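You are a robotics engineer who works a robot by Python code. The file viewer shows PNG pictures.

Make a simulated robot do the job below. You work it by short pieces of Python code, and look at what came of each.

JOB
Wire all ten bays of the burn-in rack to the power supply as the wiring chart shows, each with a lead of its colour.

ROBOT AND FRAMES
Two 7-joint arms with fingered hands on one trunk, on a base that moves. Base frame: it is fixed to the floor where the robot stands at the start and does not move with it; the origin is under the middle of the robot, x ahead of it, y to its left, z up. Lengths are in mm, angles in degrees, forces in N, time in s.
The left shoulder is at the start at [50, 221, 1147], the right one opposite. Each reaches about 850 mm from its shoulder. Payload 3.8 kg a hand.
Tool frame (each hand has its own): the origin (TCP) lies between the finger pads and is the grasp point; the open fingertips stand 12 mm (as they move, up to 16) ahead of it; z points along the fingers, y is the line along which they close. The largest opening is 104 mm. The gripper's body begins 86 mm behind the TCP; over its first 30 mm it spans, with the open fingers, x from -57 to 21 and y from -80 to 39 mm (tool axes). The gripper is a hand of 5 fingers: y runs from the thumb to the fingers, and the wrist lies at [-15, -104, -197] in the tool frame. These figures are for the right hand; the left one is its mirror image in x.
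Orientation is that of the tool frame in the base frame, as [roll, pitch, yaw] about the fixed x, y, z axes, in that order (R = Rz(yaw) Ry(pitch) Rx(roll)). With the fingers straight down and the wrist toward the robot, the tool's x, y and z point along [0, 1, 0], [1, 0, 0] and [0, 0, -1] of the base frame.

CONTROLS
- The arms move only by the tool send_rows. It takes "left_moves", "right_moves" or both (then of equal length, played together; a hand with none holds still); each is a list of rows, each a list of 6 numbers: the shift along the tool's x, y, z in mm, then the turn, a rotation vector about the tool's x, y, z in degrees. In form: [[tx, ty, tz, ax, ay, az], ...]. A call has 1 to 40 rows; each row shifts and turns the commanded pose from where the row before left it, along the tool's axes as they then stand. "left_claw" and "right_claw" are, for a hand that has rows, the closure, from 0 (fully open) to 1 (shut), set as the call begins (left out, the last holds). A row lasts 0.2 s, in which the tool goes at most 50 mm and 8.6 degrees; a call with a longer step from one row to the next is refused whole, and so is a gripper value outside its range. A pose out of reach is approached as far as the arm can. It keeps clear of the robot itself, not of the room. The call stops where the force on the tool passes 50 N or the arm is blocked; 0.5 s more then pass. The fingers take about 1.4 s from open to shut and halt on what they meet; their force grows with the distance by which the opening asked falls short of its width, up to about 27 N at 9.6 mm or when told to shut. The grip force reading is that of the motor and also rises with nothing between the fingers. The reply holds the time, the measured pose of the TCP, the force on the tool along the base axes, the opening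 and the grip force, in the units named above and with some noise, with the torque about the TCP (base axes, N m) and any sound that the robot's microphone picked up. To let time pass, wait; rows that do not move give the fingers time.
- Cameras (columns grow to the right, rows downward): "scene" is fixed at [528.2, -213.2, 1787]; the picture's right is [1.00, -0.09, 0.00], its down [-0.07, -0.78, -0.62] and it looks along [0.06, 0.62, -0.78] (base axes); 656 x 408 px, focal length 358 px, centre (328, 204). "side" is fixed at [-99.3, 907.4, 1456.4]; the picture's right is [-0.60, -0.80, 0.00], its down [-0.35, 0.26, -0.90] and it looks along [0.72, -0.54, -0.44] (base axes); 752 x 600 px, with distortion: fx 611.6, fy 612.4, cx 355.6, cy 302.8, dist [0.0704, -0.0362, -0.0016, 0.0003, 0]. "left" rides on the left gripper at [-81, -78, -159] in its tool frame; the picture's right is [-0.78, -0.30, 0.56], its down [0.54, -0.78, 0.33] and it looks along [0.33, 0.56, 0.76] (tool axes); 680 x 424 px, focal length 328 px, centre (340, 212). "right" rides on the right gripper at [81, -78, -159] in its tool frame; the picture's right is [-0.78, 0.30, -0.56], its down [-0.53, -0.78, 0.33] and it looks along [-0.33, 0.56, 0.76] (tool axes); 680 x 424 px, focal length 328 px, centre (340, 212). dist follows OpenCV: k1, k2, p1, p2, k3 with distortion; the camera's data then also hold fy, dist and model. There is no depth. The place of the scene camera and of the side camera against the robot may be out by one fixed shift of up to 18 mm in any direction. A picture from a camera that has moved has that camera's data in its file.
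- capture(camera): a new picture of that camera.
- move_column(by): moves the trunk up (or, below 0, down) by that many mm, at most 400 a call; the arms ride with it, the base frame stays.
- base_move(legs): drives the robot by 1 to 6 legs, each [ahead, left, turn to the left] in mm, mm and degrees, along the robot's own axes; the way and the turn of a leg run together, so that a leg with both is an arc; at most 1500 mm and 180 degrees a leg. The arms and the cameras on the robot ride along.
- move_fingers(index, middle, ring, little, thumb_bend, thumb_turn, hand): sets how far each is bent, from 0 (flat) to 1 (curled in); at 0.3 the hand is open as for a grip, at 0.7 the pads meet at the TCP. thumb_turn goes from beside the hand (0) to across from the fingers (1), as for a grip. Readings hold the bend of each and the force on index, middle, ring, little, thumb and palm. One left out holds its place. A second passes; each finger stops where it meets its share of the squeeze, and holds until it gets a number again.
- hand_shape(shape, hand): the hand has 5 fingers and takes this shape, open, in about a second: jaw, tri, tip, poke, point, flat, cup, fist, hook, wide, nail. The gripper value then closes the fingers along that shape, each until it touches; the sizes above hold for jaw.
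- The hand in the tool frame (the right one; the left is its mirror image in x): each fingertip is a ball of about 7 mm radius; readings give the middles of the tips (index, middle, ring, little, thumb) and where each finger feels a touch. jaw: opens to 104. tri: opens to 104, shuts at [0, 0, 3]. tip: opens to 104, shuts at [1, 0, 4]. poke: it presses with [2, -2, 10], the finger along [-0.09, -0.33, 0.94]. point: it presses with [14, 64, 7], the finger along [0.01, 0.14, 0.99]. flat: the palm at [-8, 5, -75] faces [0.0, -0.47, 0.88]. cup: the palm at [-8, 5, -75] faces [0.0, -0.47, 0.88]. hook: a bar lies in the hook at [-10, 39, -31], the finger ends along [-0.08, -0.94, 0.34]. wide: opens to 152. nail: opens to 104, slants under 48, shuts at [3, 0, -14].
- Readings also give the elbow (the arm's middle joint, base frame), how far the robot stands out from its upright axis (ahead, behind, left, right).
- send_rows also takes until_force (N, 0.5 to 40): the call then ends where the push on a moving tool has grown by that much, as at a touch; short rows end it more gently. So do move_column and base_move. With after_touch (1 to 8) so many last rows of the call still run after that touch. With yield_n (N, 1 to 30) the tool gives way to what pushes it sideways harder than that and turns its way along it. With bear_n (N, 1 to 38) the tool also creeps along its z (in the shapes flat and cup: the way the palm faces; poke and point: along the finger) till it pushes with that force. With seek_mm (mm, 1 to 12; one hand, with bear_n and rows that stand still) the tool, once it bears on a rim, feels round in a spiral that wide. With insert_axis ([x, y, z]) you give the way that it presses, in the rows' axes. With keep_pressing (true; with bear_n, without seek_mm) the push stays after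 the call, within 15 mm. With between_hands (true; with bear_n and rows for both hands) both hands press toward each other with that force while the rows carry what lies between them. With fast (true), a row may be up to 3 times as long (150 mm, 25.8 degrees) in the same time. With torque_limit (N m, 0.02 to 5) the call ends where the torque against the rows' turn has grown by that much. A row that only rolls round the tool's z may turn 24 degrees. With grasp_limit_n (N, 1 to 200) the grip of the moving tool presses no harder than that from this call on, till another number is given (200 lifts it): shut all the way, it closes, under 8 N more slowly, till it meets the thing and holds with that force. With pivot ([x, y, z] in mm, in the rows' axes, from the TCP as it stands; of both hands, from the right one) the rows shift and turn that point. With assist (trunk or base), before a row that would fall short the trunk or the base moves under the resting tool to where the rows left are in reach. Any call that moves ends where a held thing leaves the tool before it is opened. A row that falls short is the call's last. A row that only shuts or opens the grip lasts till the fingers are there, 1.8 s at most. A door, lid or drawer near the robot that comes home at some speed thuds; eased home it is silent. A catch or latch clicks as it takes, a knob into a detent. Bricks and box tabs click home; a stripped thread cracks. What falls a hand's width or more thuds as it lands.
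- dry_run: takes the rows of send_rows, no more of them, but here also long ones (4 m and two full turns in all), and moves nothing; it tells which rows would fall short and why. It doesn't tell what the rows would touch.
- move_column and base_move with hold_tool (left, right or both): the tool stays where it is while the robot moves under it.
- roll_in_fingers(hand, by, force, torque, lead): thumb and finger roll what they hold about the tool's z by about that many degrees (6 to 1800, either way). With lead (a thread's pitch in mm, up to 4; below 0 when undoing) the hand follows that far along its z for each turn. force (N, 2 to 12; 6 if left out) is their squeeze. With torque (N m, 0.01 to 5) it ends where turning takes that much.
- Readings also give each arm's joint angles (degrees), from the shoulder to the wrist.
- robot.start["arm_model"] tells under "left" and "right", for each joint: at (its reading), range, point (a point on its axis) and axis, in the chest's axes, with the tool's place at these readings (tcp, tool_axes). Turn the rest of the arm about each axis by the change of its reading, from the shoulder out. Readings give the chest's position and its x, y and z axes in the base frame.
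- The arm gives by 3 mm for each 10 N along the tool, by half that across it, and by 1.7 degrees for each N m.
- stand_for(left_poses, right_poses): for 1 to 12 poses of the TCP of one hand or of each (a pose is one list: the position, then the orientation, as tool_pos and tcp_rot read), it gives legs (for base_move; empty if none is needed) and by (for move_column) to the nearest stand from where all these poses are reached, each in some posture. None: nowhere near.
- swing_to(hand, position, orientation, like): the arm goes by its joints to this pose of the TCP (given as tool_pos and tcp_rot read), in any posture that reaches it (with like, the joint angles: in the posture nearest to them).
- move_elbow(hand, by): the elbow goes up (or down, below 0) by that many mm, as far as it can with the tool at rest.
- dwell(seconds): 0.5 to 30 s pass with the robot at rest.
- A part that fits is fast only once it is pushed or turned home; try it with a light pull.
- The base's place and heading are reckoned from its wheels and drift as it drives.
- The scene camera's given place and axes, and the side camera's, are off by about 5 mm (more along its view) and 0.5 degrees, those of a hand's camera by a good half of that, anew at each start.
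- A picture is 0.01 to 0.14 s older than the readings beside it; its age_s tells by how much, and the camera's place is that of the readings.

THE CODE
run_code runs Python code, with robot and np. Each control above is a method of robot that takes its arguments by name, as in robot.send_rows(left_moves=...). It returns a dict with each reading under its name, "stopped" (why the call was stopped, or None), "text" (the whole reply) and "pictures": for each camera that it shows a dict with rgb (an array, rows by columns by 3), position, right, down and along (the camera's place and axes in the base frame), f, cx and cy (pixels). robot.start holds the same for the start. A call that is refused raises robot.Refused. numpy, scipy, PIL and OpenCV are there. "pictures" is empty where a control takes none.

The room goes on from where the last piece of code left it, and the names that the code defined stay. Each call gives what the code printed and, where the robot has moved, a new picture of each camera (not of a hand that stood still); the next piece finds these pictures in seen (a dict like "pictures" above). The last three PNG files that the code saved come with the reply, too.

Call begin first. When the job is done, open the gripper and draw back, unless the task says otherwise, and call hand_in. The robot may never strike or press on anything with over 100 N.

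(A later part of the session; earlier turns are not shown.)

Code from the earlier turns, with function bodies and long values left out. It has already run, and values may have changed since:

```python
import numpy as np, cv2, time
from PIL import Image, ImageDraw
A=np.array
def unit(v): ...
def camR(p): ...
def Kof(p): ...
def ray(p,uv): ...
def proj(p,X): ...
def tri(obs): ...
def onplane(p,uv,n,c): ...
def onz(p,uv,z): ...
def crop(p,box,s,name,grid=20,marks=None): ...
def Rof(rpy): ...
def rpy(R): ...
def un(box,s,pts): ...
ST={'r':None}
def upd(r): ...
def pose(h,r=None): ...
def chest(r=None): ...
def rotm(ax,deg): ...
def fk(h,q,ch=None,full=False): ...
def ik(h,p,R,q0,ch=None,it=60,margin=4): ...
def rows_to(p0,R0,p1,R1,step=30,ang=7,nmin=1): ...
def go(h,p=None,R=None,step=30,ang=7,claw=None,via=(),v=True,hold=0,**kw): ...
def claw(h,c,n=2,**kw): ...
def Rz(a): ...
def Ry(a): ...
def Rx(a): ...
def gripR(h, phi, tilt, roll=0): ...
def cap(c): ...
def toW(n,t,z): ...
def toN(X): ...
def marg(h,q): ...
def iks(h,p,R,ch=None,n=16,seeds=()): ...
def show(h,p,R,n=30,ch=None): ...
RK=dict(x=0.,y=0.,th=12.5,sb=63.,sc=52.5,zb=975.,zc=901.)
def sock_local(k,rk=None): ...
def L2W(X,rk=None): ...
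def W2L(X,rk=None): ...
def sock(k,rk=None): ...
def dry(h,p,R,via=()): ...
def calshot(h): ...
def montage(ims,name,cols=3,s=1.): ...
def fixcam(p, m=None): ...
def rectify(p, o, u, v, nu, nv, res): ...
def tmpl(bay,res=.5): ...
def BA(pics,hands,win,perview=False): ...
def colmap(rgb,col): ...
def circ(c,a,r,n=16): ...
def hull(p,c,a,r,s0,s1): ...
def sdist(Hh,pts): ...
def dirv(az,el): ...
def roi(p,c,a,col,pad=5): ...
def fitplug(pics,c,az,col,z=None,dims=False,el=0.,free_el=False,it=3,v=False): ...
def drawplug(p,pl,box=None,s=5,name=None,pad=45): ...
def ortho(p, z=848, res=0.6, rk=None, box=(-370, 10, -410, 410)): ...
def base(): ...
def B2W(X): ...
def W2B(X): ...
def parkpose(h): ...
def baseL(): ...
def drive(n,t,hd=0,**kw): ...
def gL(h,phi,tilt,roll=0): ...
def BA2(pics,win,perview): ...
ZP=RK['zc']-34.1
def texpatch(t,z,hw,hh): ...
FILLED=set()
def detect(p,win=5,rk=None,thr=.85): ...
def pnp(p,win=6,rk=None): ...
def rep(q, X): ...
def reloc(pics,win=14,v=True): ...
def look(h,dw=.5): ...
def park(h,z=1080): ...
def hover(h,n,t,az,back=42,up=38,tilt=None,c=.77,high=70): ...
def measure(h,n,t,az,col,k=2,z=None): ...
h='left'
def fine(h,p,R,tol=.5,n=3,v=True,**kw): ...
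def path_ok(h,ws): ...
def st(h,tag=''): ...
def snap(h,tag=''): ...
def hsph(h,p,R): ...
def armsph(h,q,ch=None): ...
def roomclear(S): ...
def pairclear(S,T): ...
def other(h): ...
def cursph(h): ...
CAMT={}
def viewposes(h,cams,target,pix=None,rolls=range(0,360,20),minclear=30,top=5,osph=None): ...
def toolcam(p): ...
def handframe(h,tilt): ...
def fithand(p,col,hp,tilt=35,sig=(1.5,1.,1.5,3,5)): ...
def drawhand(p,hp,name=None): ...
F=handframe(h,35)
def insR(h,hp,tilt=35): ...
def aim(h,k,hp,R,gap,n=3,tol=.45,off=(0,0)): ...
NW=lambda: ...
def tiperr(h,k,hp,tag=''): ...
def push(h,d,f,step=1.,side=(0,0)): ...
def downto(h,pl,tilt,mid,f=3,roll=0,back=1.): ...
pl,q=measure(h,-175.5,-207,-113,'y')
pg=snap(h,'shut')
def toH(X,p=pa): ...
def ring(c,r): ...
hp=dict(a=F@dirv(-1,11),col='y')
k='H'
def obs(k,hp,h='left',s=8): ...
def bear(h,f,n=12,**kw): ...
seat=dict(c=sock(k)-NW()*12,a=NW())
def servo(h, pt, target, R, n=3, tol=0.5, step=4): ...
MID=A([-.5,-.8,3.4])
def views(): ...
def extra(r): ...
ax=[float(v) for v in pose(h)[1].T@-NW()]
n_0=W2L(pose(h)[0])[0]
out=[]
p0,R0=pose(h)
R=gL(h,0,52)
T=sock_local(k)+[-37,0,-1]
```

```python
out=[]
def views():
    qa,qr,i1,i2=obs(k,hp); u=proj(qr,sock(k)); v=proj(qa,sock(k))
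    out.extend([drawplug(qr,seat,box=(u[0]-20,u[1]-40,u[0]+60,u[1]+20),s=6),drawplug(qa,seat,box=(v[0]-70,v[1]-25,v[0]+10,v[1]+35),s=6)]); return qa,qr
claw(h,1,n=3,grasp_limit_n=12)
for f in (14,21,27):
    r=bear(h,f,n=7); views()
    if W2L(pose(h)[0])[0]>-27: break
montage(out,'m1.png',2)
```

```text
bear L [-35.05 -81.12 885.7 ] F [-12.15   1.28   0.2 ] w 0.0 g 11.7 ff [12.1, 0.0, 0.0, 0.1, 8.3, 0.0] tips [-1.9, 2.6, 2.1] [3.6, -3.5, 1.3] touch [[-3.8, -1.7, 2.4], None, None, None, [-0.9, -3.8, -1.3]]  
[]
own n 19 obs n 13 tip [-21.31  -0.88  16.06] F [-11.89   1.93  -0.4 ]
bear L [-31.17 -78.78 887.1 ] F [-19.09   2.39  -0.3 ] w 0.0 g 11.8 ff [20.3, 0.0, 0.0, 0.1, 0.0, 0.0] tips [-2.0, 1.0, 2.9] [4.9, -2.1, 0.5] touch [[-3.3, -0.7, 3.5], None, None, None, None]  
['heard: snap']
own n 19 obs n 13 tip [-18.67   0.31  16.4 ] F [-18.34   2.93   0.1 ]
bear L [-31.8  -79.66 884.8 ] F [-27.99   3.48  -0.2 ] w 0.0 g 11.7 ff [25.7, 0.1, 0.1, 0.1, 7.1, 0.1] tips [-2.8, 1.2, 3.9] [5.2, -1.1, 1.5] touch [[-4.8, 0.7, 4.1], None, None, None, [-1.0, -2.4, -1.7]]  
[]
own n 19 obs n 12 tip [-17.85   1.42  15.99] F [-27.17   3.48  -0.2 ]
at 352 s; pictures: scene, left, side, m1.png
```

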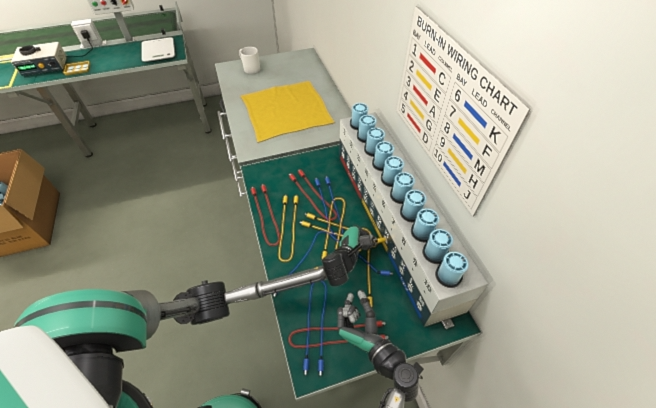

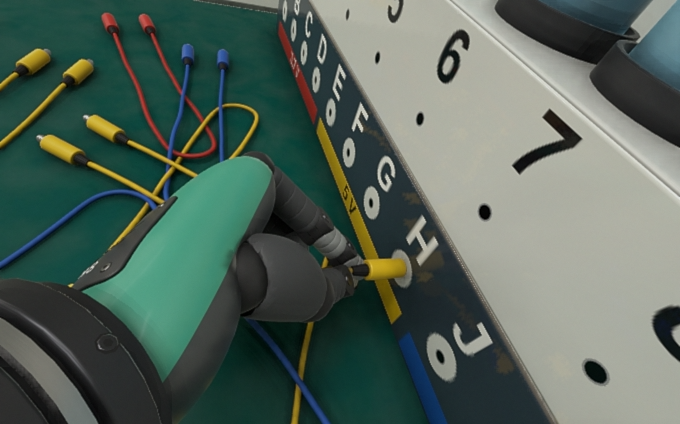

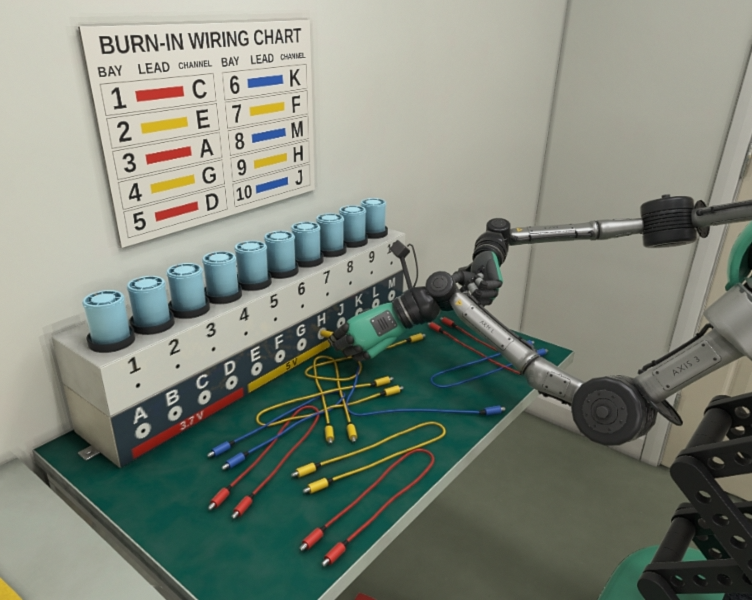

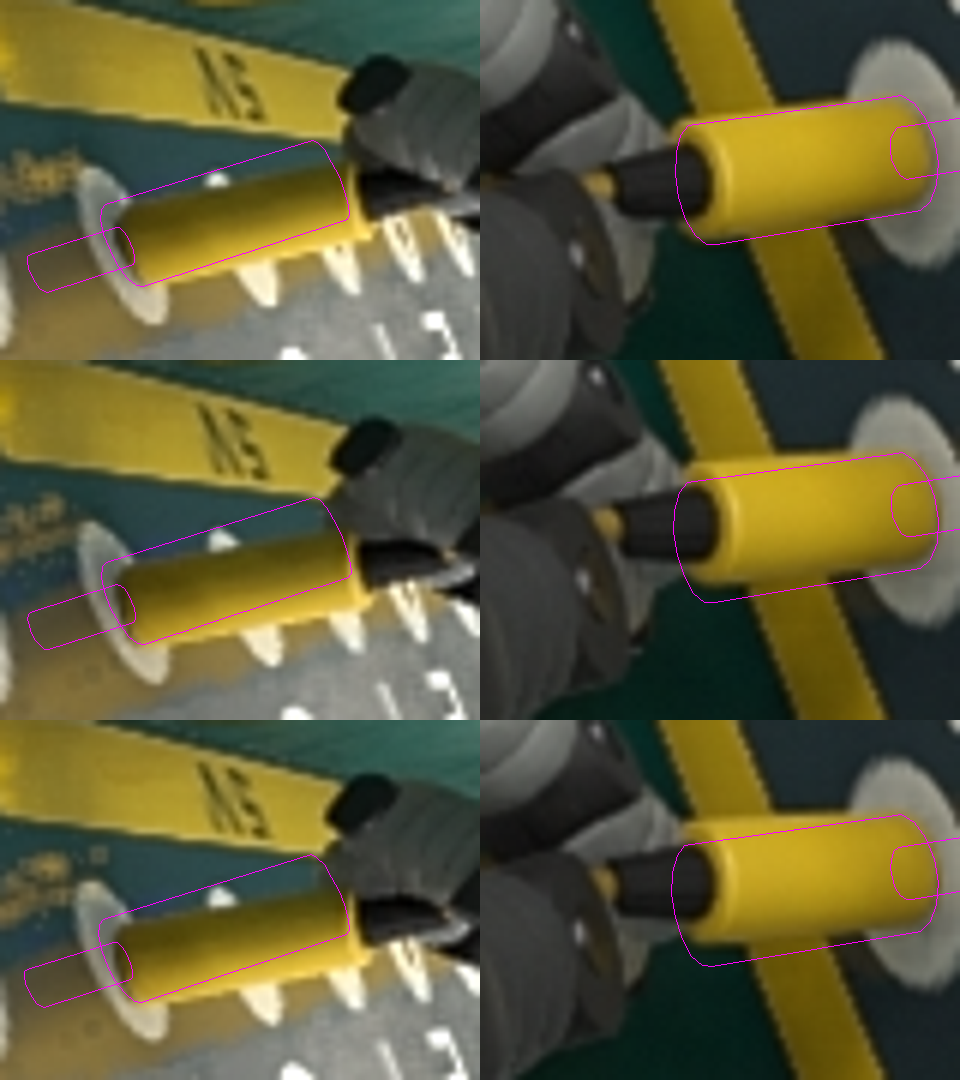

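```python
out=[]
p0,R0=pose(h); r=go(h,p0-NW()*8,R0,step=2,hold=1,v=False); st(h); extra(r)
r=claw(h,.77,n=3); extra(r); qa,qr=views()
p0,R0=pose(h); r=go(h,p0-NW()*15+[0,0,25],R0,step=6,hold=1,v=False); extra(r); qa,qr=views()
f=fitplug([qa,qr],sock(k)-NW()*13,RK['th'],'y',free_el=True,it=4); print(W2L(f['c'])-sock_local(k),f['az']-RK['th'],f['el'],f['n'],f['rms'])
montage(out,'m1.png',2,1.5)
```

```text
L [-33.25 -80.12 885.7 ] F [-13.     3.66  -0.6 ] w 0.0 g 12.1 ff [19.2, 0.0, 0.0, 0.0, 0.0, 0.1] tips [-2.8, 1.2, 3.9] [5.2, -1.1, 1.5] touch [[-4.6, 0.4, 3.2], None, None, None, None]  
own n 18 obs n 13 tip [-19.74   0.17  14.09] F [ 0.49 -0.12 -0.4 ]
own n 24 obs n 13 tip [-30.79  -2.25  41.8 ] F [-0.07 -0.7  -0.5 ]
[ -47.87 -152.35   16.14] 20.556236934551237 2.6464759454010567 1 0.30343653996067926
at 357 s; pictures: scene, left, side, m1.png
```

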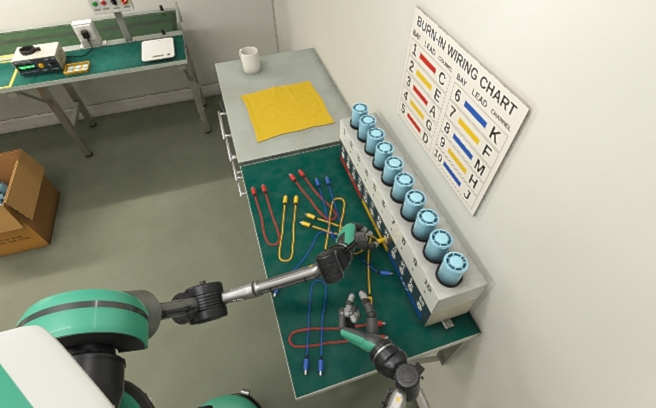

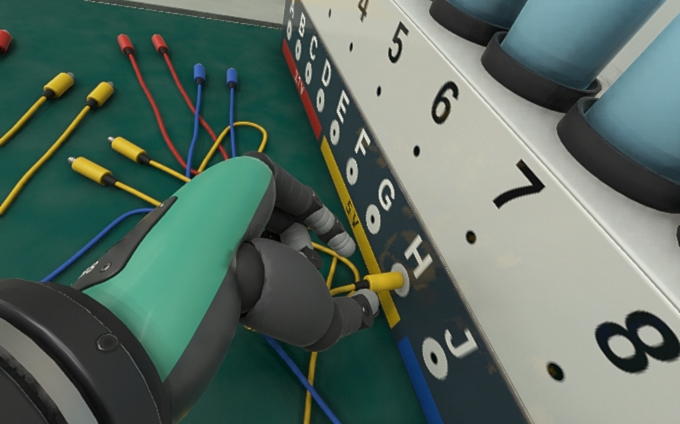

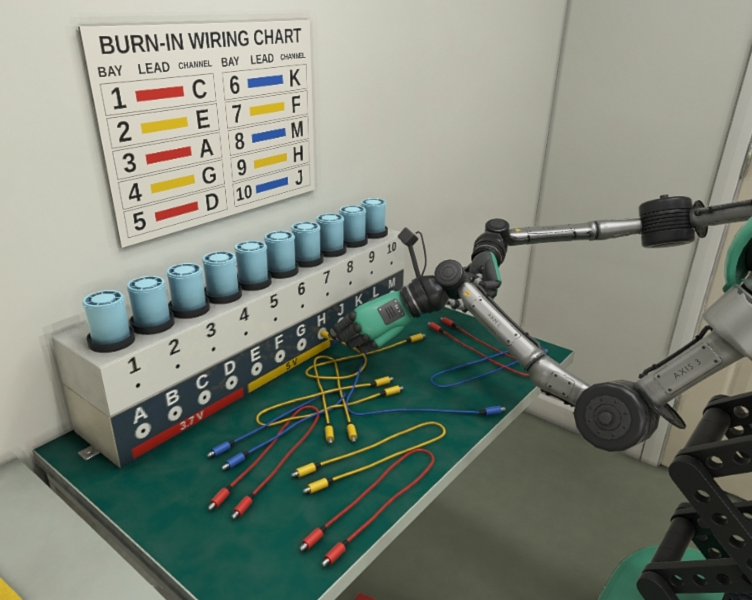

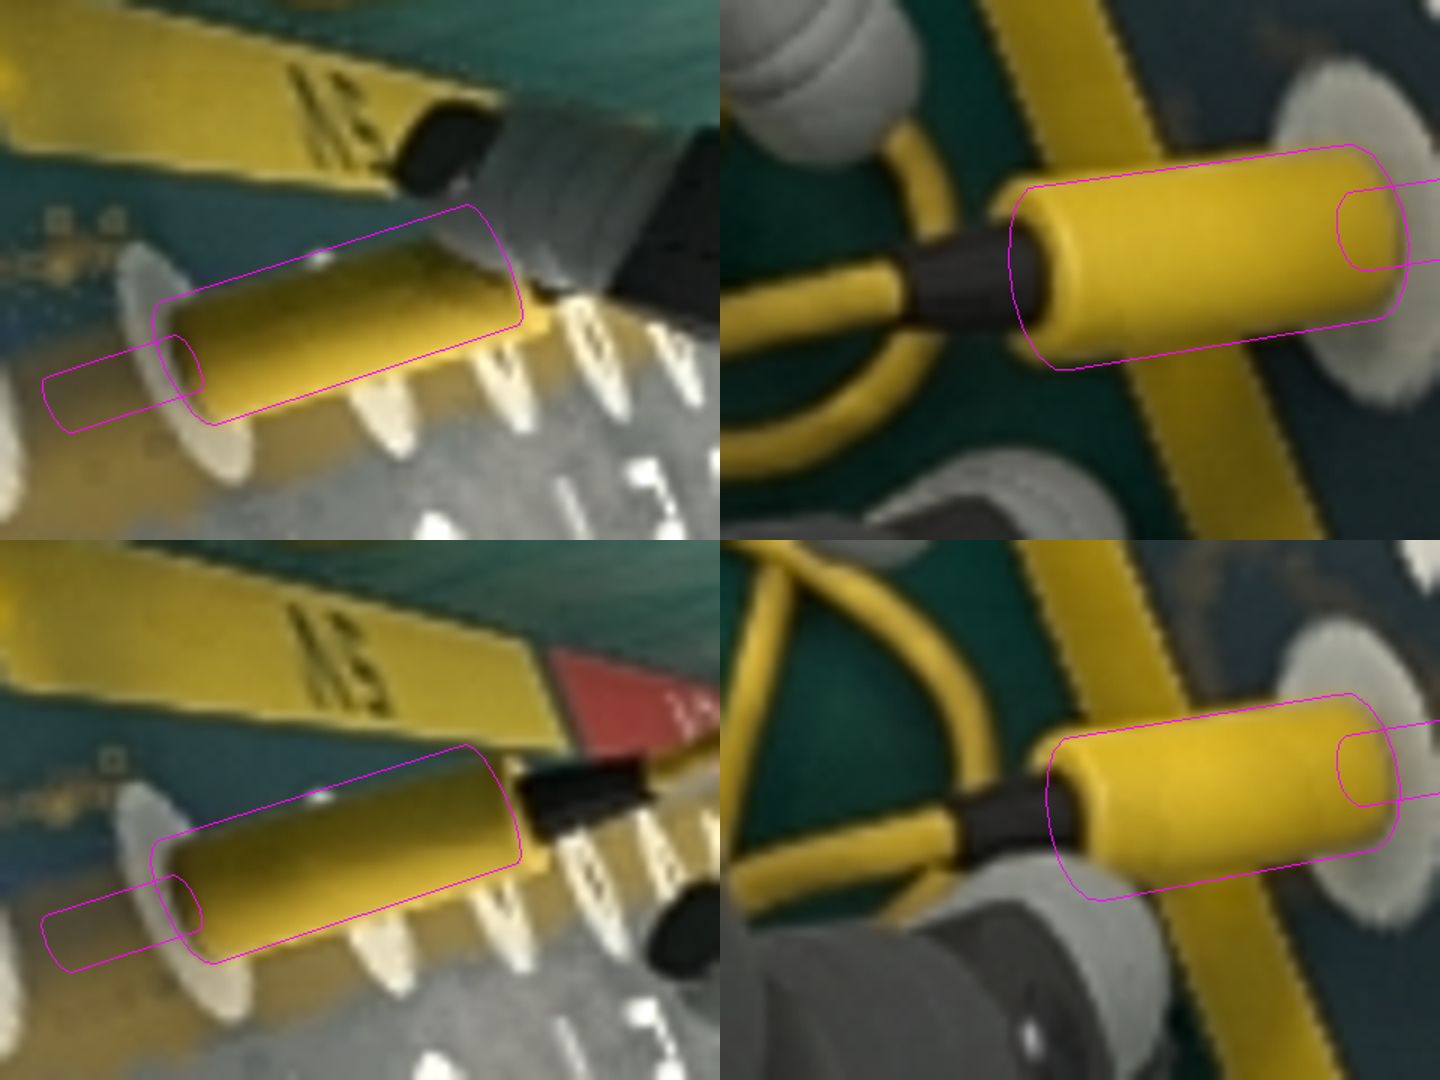

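```python
out=[]
upd(robot.hand_shape(shape='nail',hand='left')); claw(h,.8)
MIDN=A([-3,-1.5,-14.])
R=gL(h,0,38); T=sock_local(k)+[-37,0,2.5]
go(h,L2W(T+[0,0,20])-R@MIDN,R,step=8,ang=3,v=False); st(h)
go(h,L2W(T)-R@MIDN,R,step=5,ang=3,v=False); st(h)
q,e=servo(h,MIDN,T,R,n=4)
views()
claw(h,1,n=10,grasp_limit_n=6); st(h); views()
montage(out,'m1.png',2,1.5)
```

```text
L [-31.14 -79.51 896.6 ] F [ 0.02 -0.73 -1.7 ] w 20.9 g 0.0 ff [0.0, 0.1, 0.0, 0.0, 0.0, 0.0] tips [-3.7, 18.4, -14.1] [-3.3, -17.9, -14.6] touch [None, None, None, None, None]  
 L [-30.83 -80.72 876.3 ] F [-0.29 -0.75 -0.9 ] w 20.9 g 0.0 ff [0.1, 0.1, 0.1, 0.0, 0.0, 0.1] tips [-3.7, 18.4, -14.1] [-3.3, -17.9, -14.6] touch [None, None, None, None, None]  
servo 15 [-0.55  0.52  1.21]
servo 14 [0.09 0.38 0.25]
own n 14 obs n 13 tip [-12.13  -0.81   1.94] F [ 0.46 -0.22  0.4 ]
 L [-29.08 -80.34 876.  ] F [-0.85  0.31 -0.2 ] w 0.8 g 6.1 ff [4.7, 0.0, 0.0, 0.0, 4.1, 0.0] tips [-4.1, 5.6, -12.9] [-1.2, -11.0, -15.0] touch [[-4.4, 0.5, -12.2], None, None, None, [-3.0, -4.7, -14.4]]  
own n 14 obs n 13 tip [-12.29  -0.66   1.97] F [ 0.22  0.46 -0.3 ]
at 369 s; pictures: scene, left, side, m1.png
```

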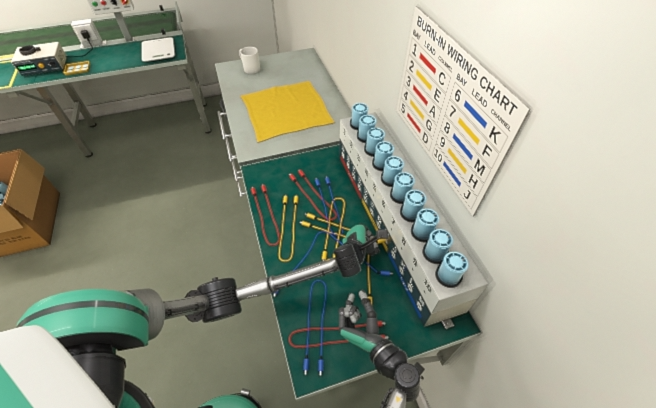

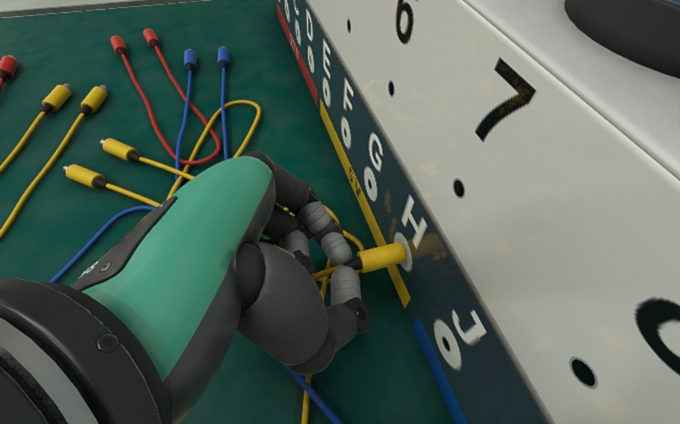

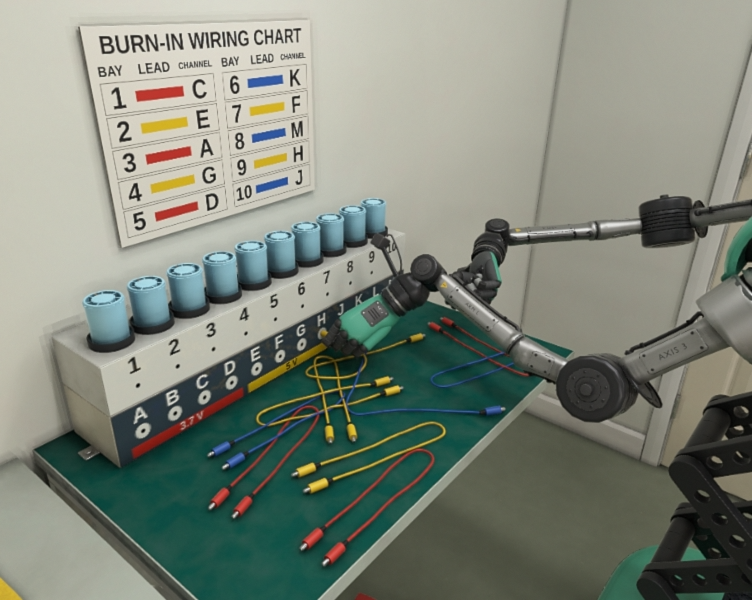

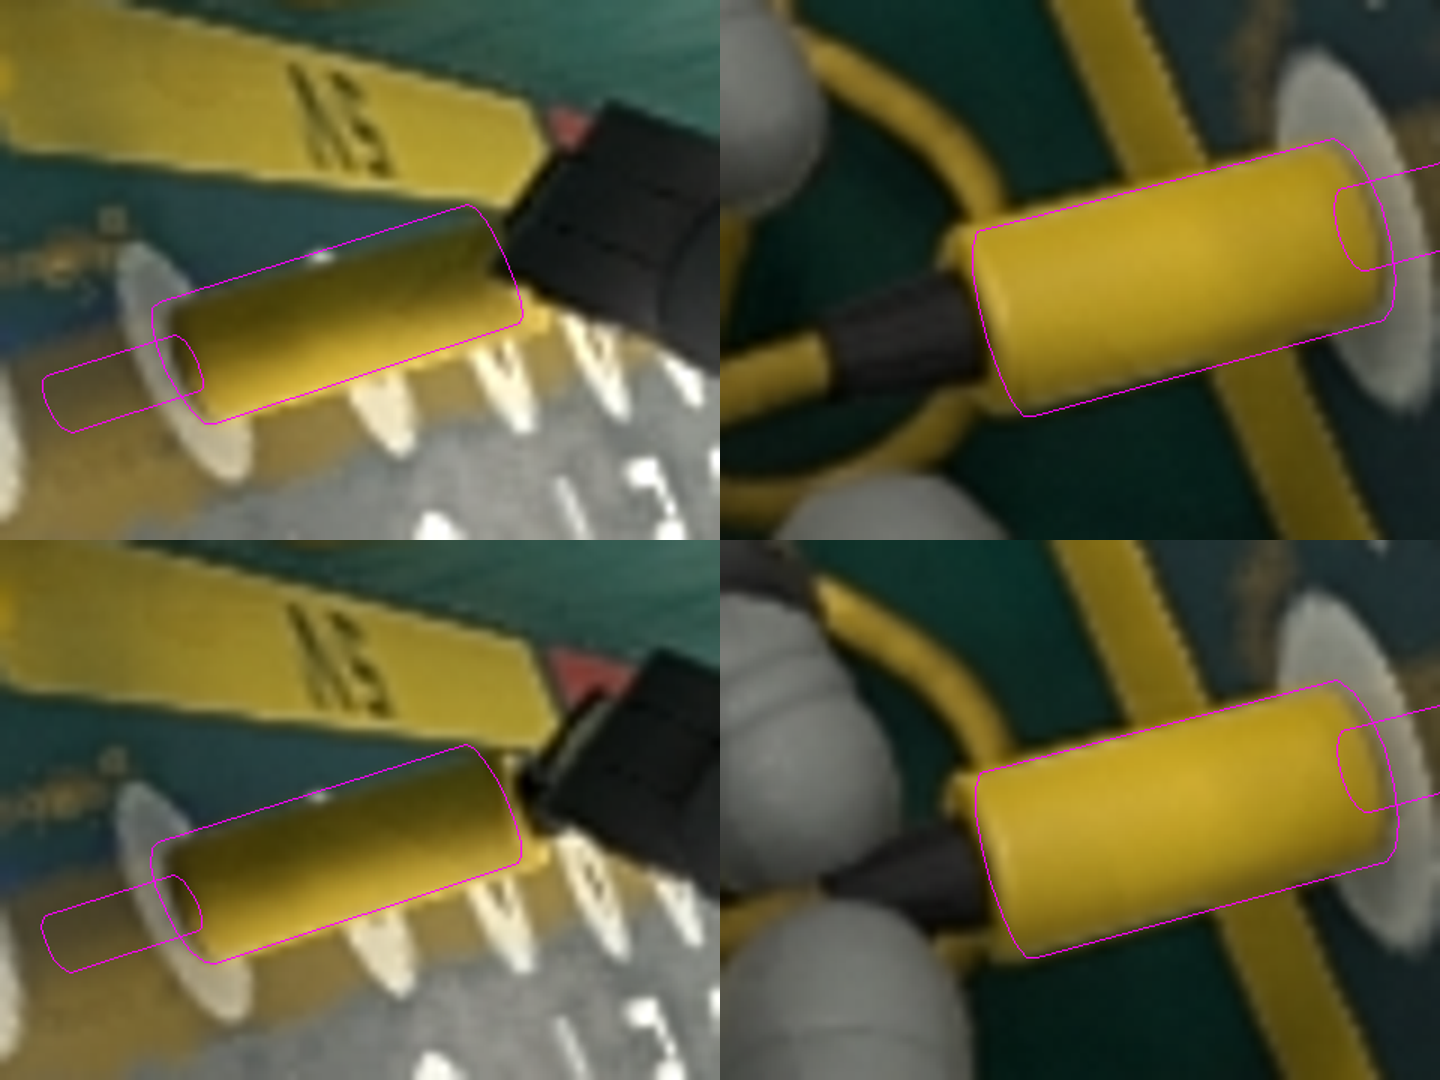

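```python
out=[]
for f in (10,18,26):
    r=bear(h,f,n=7); views()
    if W2L(pose(h)[0])[0]>-17: break
montage(out,'m1.png',2,1.3)
```

```text
bear L [-27.19 -80.19 875.9 ] F [-9.41  1.11  0.4 ] w 1.7 g 6.5 ff [8.8, 0.1, 0.0, 0.0, 5.9, 0.0] tips [-3.8, 5.7, -14.0] [-1.1, -9.7, -15.7] touch [[-5.6, 0.9, -11.5], None, None, None, [-1.4, -4.0, -15.3]]  
[]
own n 15 obs n 13 tip [-9.32  0.6   1.64] F [-9.92  0.31  0.8 ]
bear L [-26.92 -77.89 874.5 ] F [-19.67   0.89  -0.3 ] w 2.5 g 5.8 ff [17.7, 0.1, 0.0, 0.0, 6.5, 0.0] tips [-3.8, 5.7, -14.0] [-1.1, -9.7, -15.7] touch [[-6.6, 1.4, -9.0], None, None, None, [-2.2, -4.8, -14.6]]  
[]
own n 14 obs n 13 tip [-8.71  1.01  0.7 ] F [-19.28   0.79   0.1 ]
bear L [-26.54 -77.57 874.2 ] F [-25.93  -0.23  -0.1 ] w 3.5 g 6.0 ff [26.6, 0.0, 0.0, 0.0, 6.7, 0.0] tips [-3.9, 5.4, -14.6] [-1.1, -9.7, -15.7] touch [[-7.5, 0.1, -9.0], None, None, None, [-2.0, -4.8, -16.2]]  
[]
own n 14 obs n 13 tip [-8.29  1.31  0.36] F [-27.67   0.62  -0.3 ]
at 376 s; pictures: scene, left, side, m1.png
```

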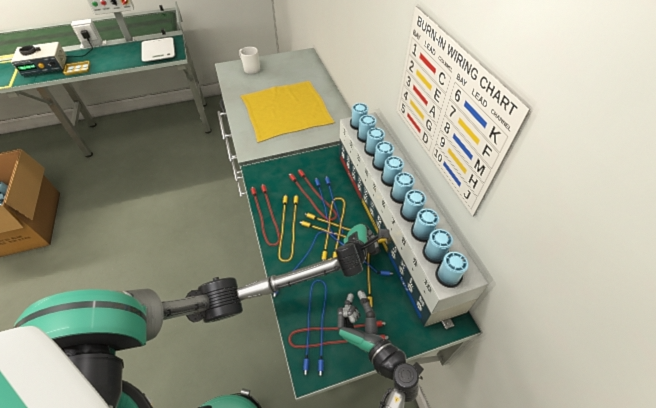

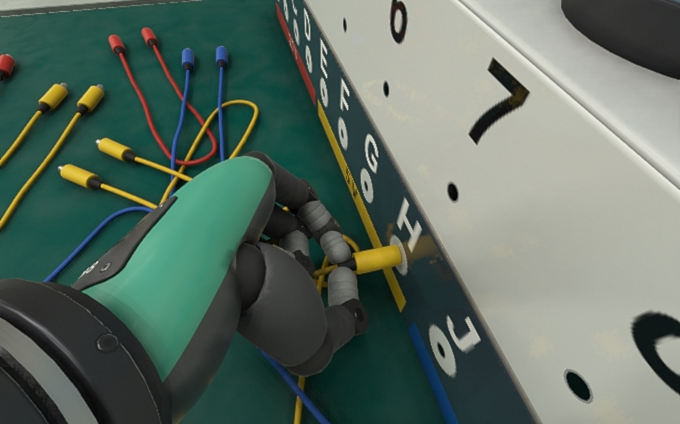

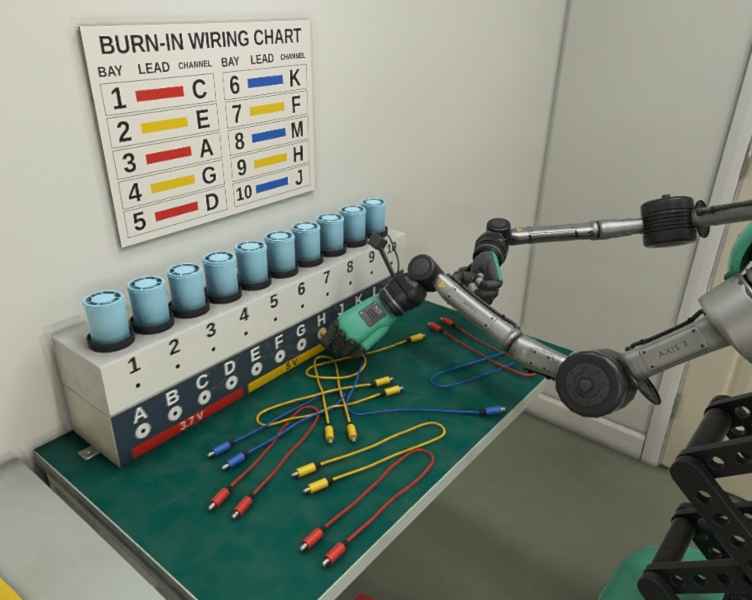

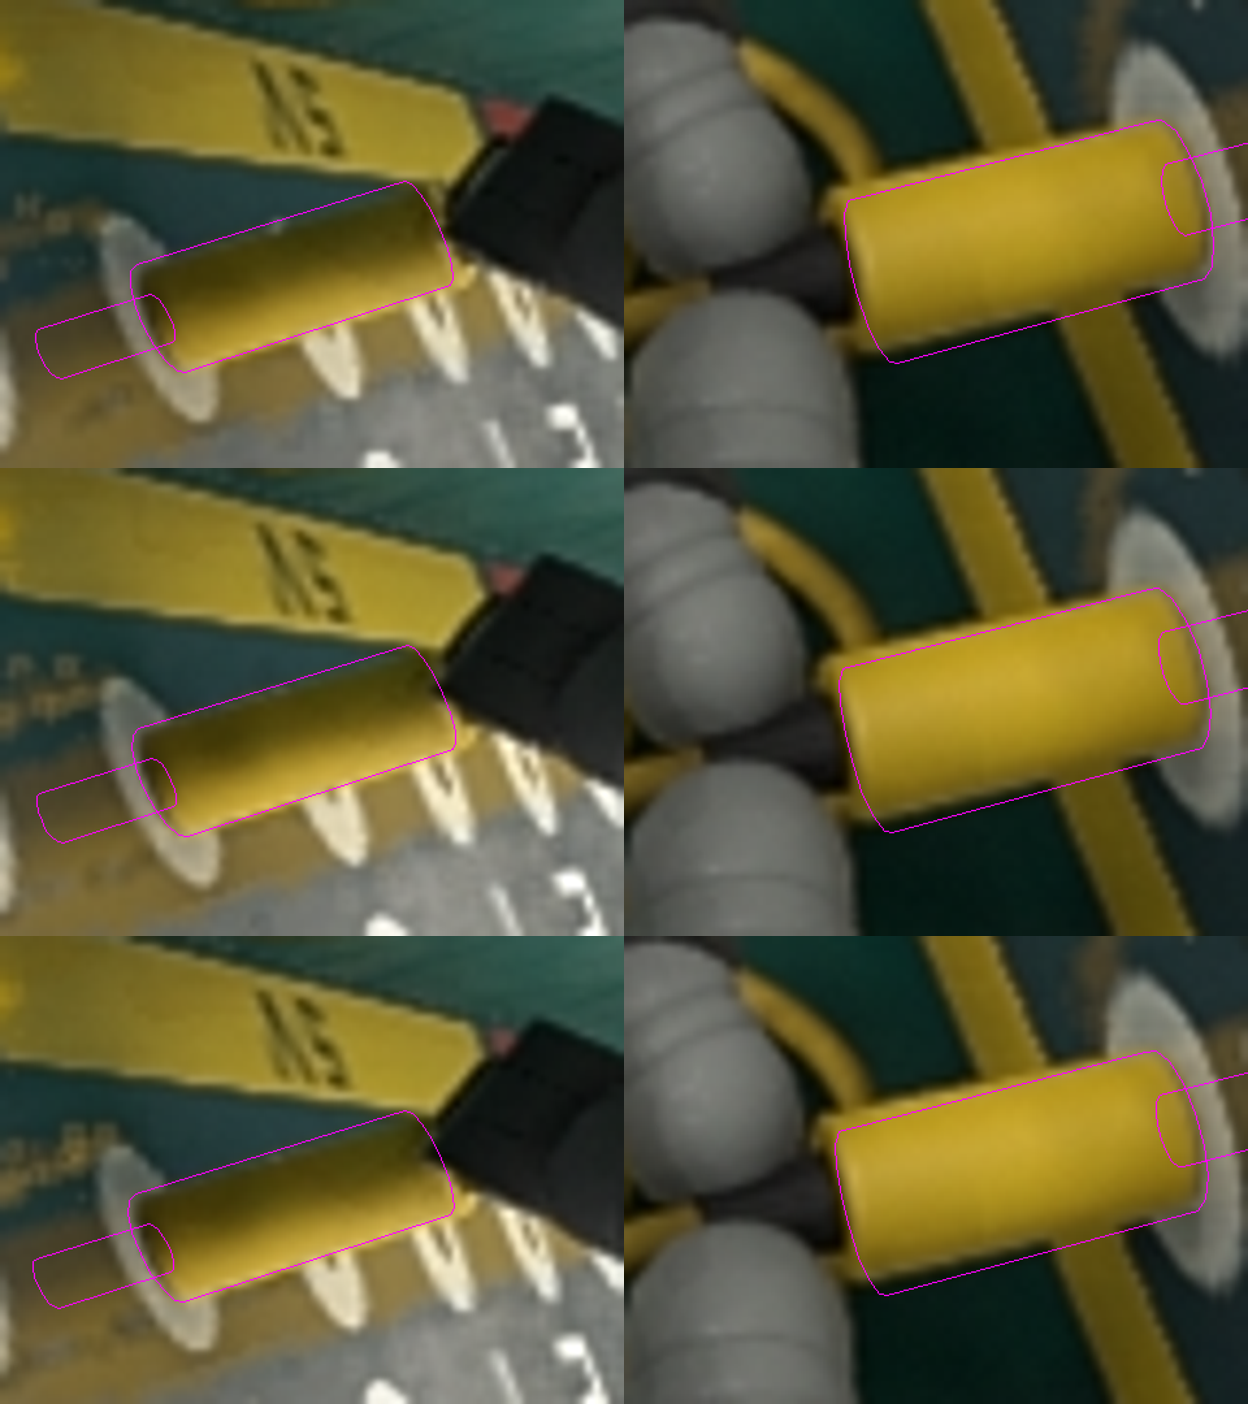

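```python
def unload(h):
    for i in range(3):
        if A(ST['r'][h+'_ft_force'])@NW()>-3: break
        ax=[float(v) for v in pose(h)[1].T@NW()]
        r=upd(robot.send_rows(**{h+'_moves':[[0]*6]*6},bear_n=1,insert_axis=ax)); extra(r)
    st(h,'unload')
unload(h)
claw(h,.8,n=3); st(h)
p0,R0=pose(h); go(h,p0-NW()*10+[0,0,40],R0,step=8,v=False)
FILLED.add('H')
pR,RR=pose('right'); go('right',pR+Rz(RK['th'])@[-60,-200,120],RR)
go(h,L2W([-270,0,1090]),gL(h,-75,25),via=[(L2W([-120,-80,1000]),gL(h,-10,35))])
q=pnp(pg); print('camera-based plug in hand at grasp',F.T@(CAMT[h][0]+CAMT[h][1]@camR(q).T@(pl['c']-q['position'])),q['n'])
ov=pnp(look(h)); ortho(ov).save('m1.png')
```

```text
unload L [-28.64 -81.06 877.1 ] F [-1.58  1.11 -0.4 ] w 1.3 g 6.0 ff [5.6, 0.0, 0.1, 0.1, 4.6, 0.0] tips [-3.9, 6.1, -12.0] [-1.5, -11.4, -14.8] touch [[-4.8, 0.5, -11.3], None, None, None, [-2.0, -4.4, -14.2]]  
 L [-28.4  -80.92 877.5 ] F [ 1.21 -0.92 -0.1 ] w 21.5 g 0.1 ff [0.1, 0.0, 0.0, 0.0, 0.1, 0.0] tips [-2.8, 18.5, -13.9] [-3.1, -18.3, -14.8] touch [None, None, None, None, None]  
right at [ 619.7  -50.2 1078.2] err [ 1.21 -1.22  1.2 ] 0.1 F [-0.1, -0.3, -0.3] w 15.2 
left at [ 460.6  377.7 1089.6] err [-0.4   0.46 -0.4 ] 0.3 F [0.3, -0.5, 0.2] w 21.5 
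camera-based plug in hand at grasp [-4.05  0.34 10.36] 5
at 387 s; pictures: scene, right, left, side, m1.png
```

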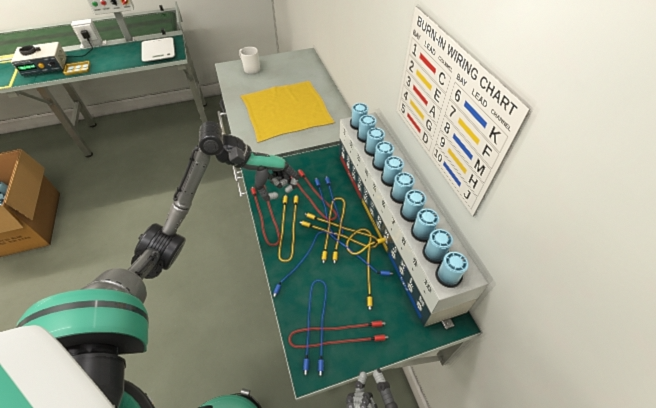

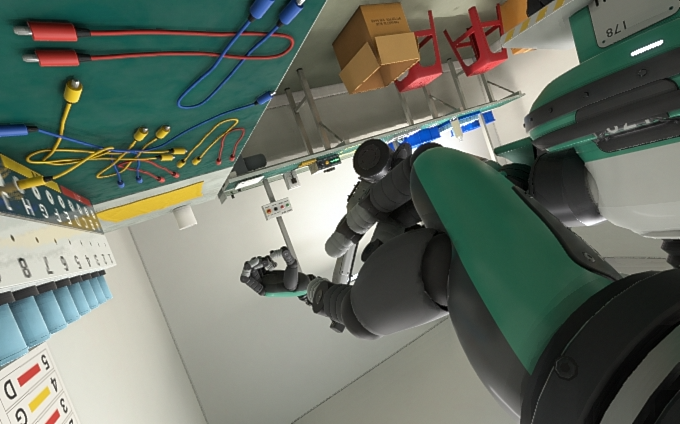

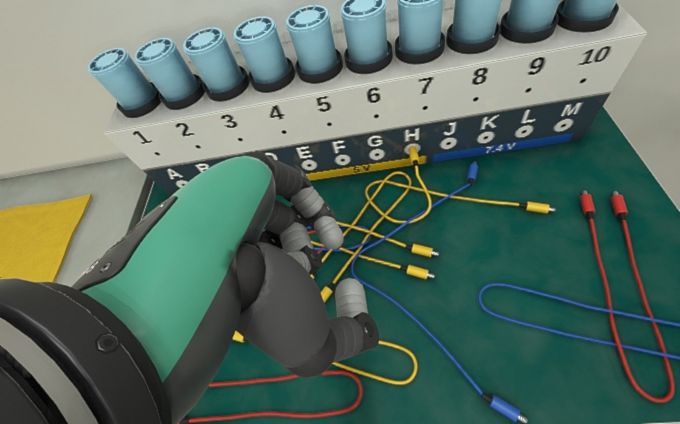

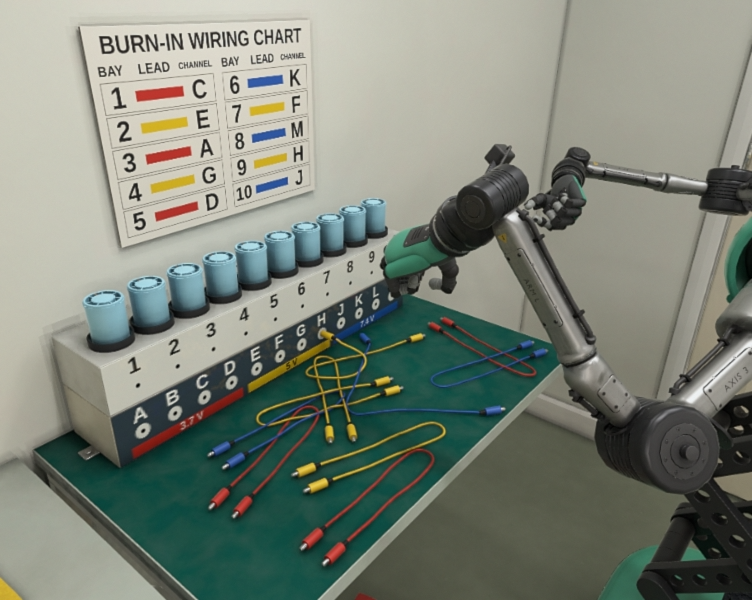

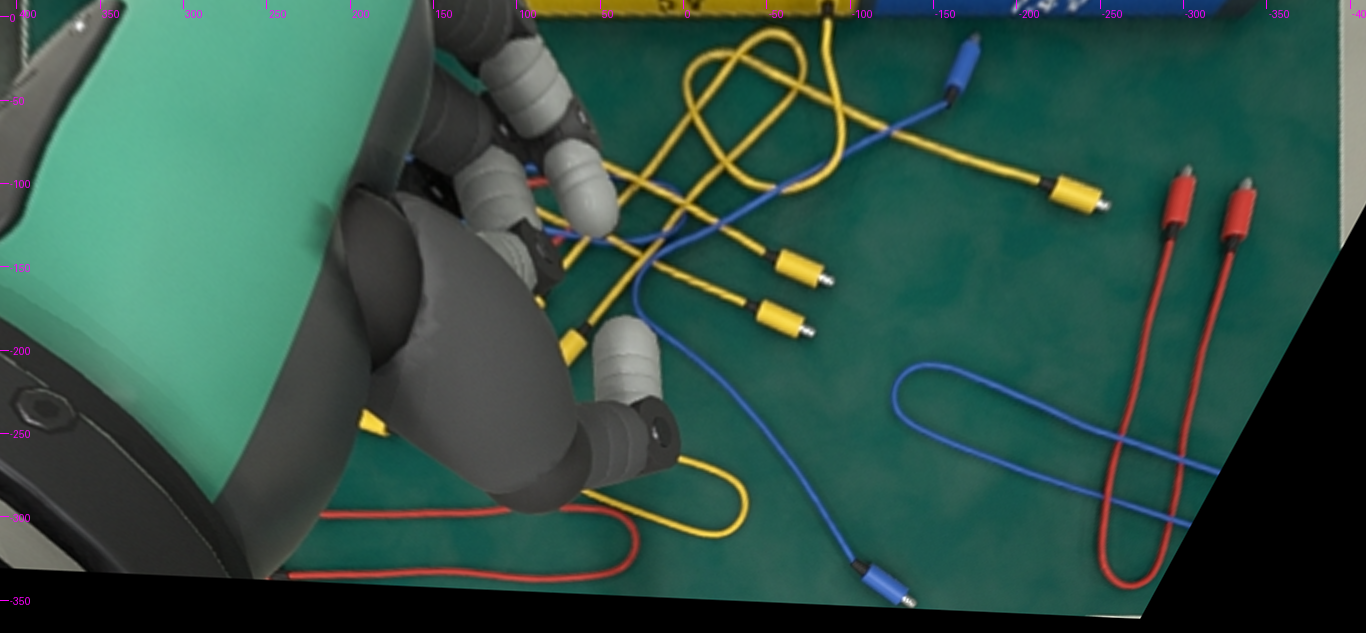

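```python
lib11=r'''
SG={'left':1,'right':-1}
FF={h:handframe(h,35) for h in SG}
def midn(h): return A([-2.8*SG[h],-1.,-14.2])
BOX=(300,225,410,325)
def hbox(h): return BOX if h=='left' else (680-BOX[2],BOX[1],680-BOX[0],BOX[3])
IMS=[]
def snap(h,tag='',hp=None,p=None):
    p=p or look(h,0)
    im=drawplug(toolcam(p),hp,box=hbox(h),s=4) if hp else crop(p,hbox(h),4,None,grid=0)
    ImageDraw.Draw(im).text((10,380),tag,fill=(255,255,0)); IMS.append(im); return p
_mc=[0]
def flush(cols=4):
    if IMS: _mc[0]+=1; montage(list(IMS),'v%d.png'%_mc[0],cols); IMS.clear()
def toTool(q,X): h=q['cam']; return CAMT[h][0]+CAMT[h][1]@camR(q).T@(A(X,float)-q['position'])
def fromTool(q,x): h=q['cam']; return q['position']+camR(q)@(CAMT[h][1].T@(A(x,float)-CAMT[h][0]))
def sh(h,tag=''):
    r=ST['r']; t=r.get(h+'_touch',[None]*5)
    print(tag,W2L(r[h+'_tool_pos']).round(1),'F',(A(r[h+'_ft_force'])@Rz(RK['th'])).round(1),'w',r[h+'_width'],'g',r[h+'_grip_force'],
      ' '.join('%s%s:%s'%('IMRLT'[i],r[h+'_finger forces'][i],t[i]) for i in range(5) if t[i]),(r['stopped'] or '')[:70])
def shape(h,s,c=.77):
    if ST['r'][h+'_shape']!=s or SHP.get(h)!=s: upd(robot.hand_shape(shape=s,hand=h)); SHP[h]=s
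    claw(h,c)
SHP={'left':'nail','right':'tip'}
def rel(h,d,R=None,step=8,**kw):
    p0,R0=pose(h); return go(h,p0+Rz(RK['th'])@A(d,float),R0 if R is None else R,step=step,v=False,**kw)
def findplug(h,n,t,az,col,z=None):
    q=pnp(look(h)); z=ZP if z is None else z
    f=fitplug([q],L2W([n,t,z]),az+RK['th'],col,z=z,it=4)
    if f is None: print('plug not seen'); return None
    f['cr']=rep(q,f['c']); f['L']=W2L(f['c']); f['azL']=f['az']-RK['th']; f['q']=q
    print('plug',f['L'].round(1),'az',round(f['azL'],1),'lm',q['n'],'rep',(f['cr']-f['c']).round(1),'rms',round(f['rms'],3))
    IMS.append(drawplug(q,f,pad=50,s=4)); return f
def approach(h,n,t,az,col,tilt=35,high=80,shp='nail',c=.77,up=None,back=40):
    shape(h,shp,c); up=up or (25 if shp=='nail' else 38)
    P=A([n,t,ZP])-back*dirv(az,0)+[0,0,up]; R=gL(h,az,tilt); ws=([(L2W(P+[0,0,high]),R)] if high else [])+[(L2W(P),R)]
    if not path_ok(h,ws): return None
    r=go(h,*ws[-1],via=ws[:-1],v=False,step=25); print('q',A(r[h+'_joint angles']).round(),'elbow',W2L(r[h+'_elbow']).round())
    if r['stopped']: return None
    return findplug(h,n,t,az,col)
def descend(h,pl,tilt=35,back=2.,f=3,mid=None,roll=0):
    mid=midn(h) if mid is None else mid
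    R=gripR(h,pl['az'],tilt,roll); a=dirv(pl['az'],0); G=pl['cr']-a*back+[0,0,2.5]-R@mid
    go(h,G+[0,0,16],R,step=10,v=False,via=[(G+[0,0,26],R)],hold=1)
    q=pnp(look(h,.5)); e=fromTool(q,mid)-(pl['c']-a*back); e[2]=0
    if q['n']<4: e=pose(h)[0]-G; e[2]=0
    p0,_=pose(h); go(h,np.r_[(p0-e)[:2],G[2]+3.5],R,step=4,v=False,hold=1)
    dn=[float(v) for v in R.T@[0,0,-1]]
    r=upd(robot.send_rows(**{h+'_moves':[[0]*6]*12},bear_n=f,insert_axis=dn)); extra(r); sh(h,'down')
    p=look(h,.5); q=pnp(p); c=toTool(q,pl['c']) if q['n']>=4 else p['tR'].T@(pl['cr']-p['tp'])
    Fh=handframe(h,tilt); pl['ct']=c; pl['dn']=dn; pl['tilt']=tilt
    print('plug from pinch (along,left,up)',(Fh.T@(c-mid)).round(1),'lm',q['n'],'dz',round(pose(h)[0][2]-G[2],1))
    snap(h,'down',dict(c=c,a=Fh[:,0]),p); return pl
def shut(h,pl,lim=6,lift=14):
    r=upd(robot.send_rows(**{h+'_moves':[[0]*6]*8,h+'_claw':1},grasp_limit_n=lim,bear_n=3,insert_axis=pl['dn'])); sh(h,'shut'); pl['flat']=snap(h,'shut')
    r=rel(h,[0,0,lift],step=4,hold=1); extra(r); sh(h,'lift'); return holding(h)
def holding(h):
    ff=ST['r'][h+'_finger forces']; t=ST['r'][h+'_fingertips']
    return ff[0]>1 and ff[4]>1 and t[0][1]-t[4][1]>16.5
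def settle(h,t=9):
    claw(h,1,n=5,grasp_limit_n=24); upd(robot.dwell(seconds=t)); sh(h,'settled'); return holding(h)
def putdown(h,n,t,az,pl,via=(),c=.77,up=40):
    R=gL(h,az,pl['tilt']); P=L2W([n,t,ZP])-R@pl['ct']
    ws=list(via)+[(P+[0,0,14],R)]
    if not path_ok(h,ws): return False
    r=go(h,*ws[-1],via=ws[:-1],step=12,ang=4,v=False)
    if r['stopped']: return False
    go(h,P+[0,0,-1],R,step=3,v=False,until_force=2.5); sh(h,'put')
    claw(h,c,n=3); rel(h,[0,0,up]); return True
def orth(h=None,name=None,**kw):
    q=pnp(look(h)); _mc[0]+=1; ortho(q,**kw).save(name or 'o%d.png'%_mc[0]); return q
'''
exec(lib11)
park('right')
h='left'
pl=approach(h,-340,-122,-125,'b')
if pl: descend(h,pl)
flush()
```

```text
park right None [-4.6, 76.8, 37.0, 134.7, 81.2, -72.9, 64.5]
q [  9.  47.  19.  92.  94. -96. -24.] elbow [-642.  -10.  960.]
plug [-340.7 -119.5  853. ] az -125.3 lm 0 rep [ 0. -0. -0.] rms 0.053
down [-343.5 -123.4  842.1] F [0.1 1.7 2.9] w 23.8 g 0.1  
plug from pinch (along,left,up) [ 1.1  1.5 -2.3] lm 0 dz -0.3
at 401 s; pictures: scene, right, left, side, v1.png
```

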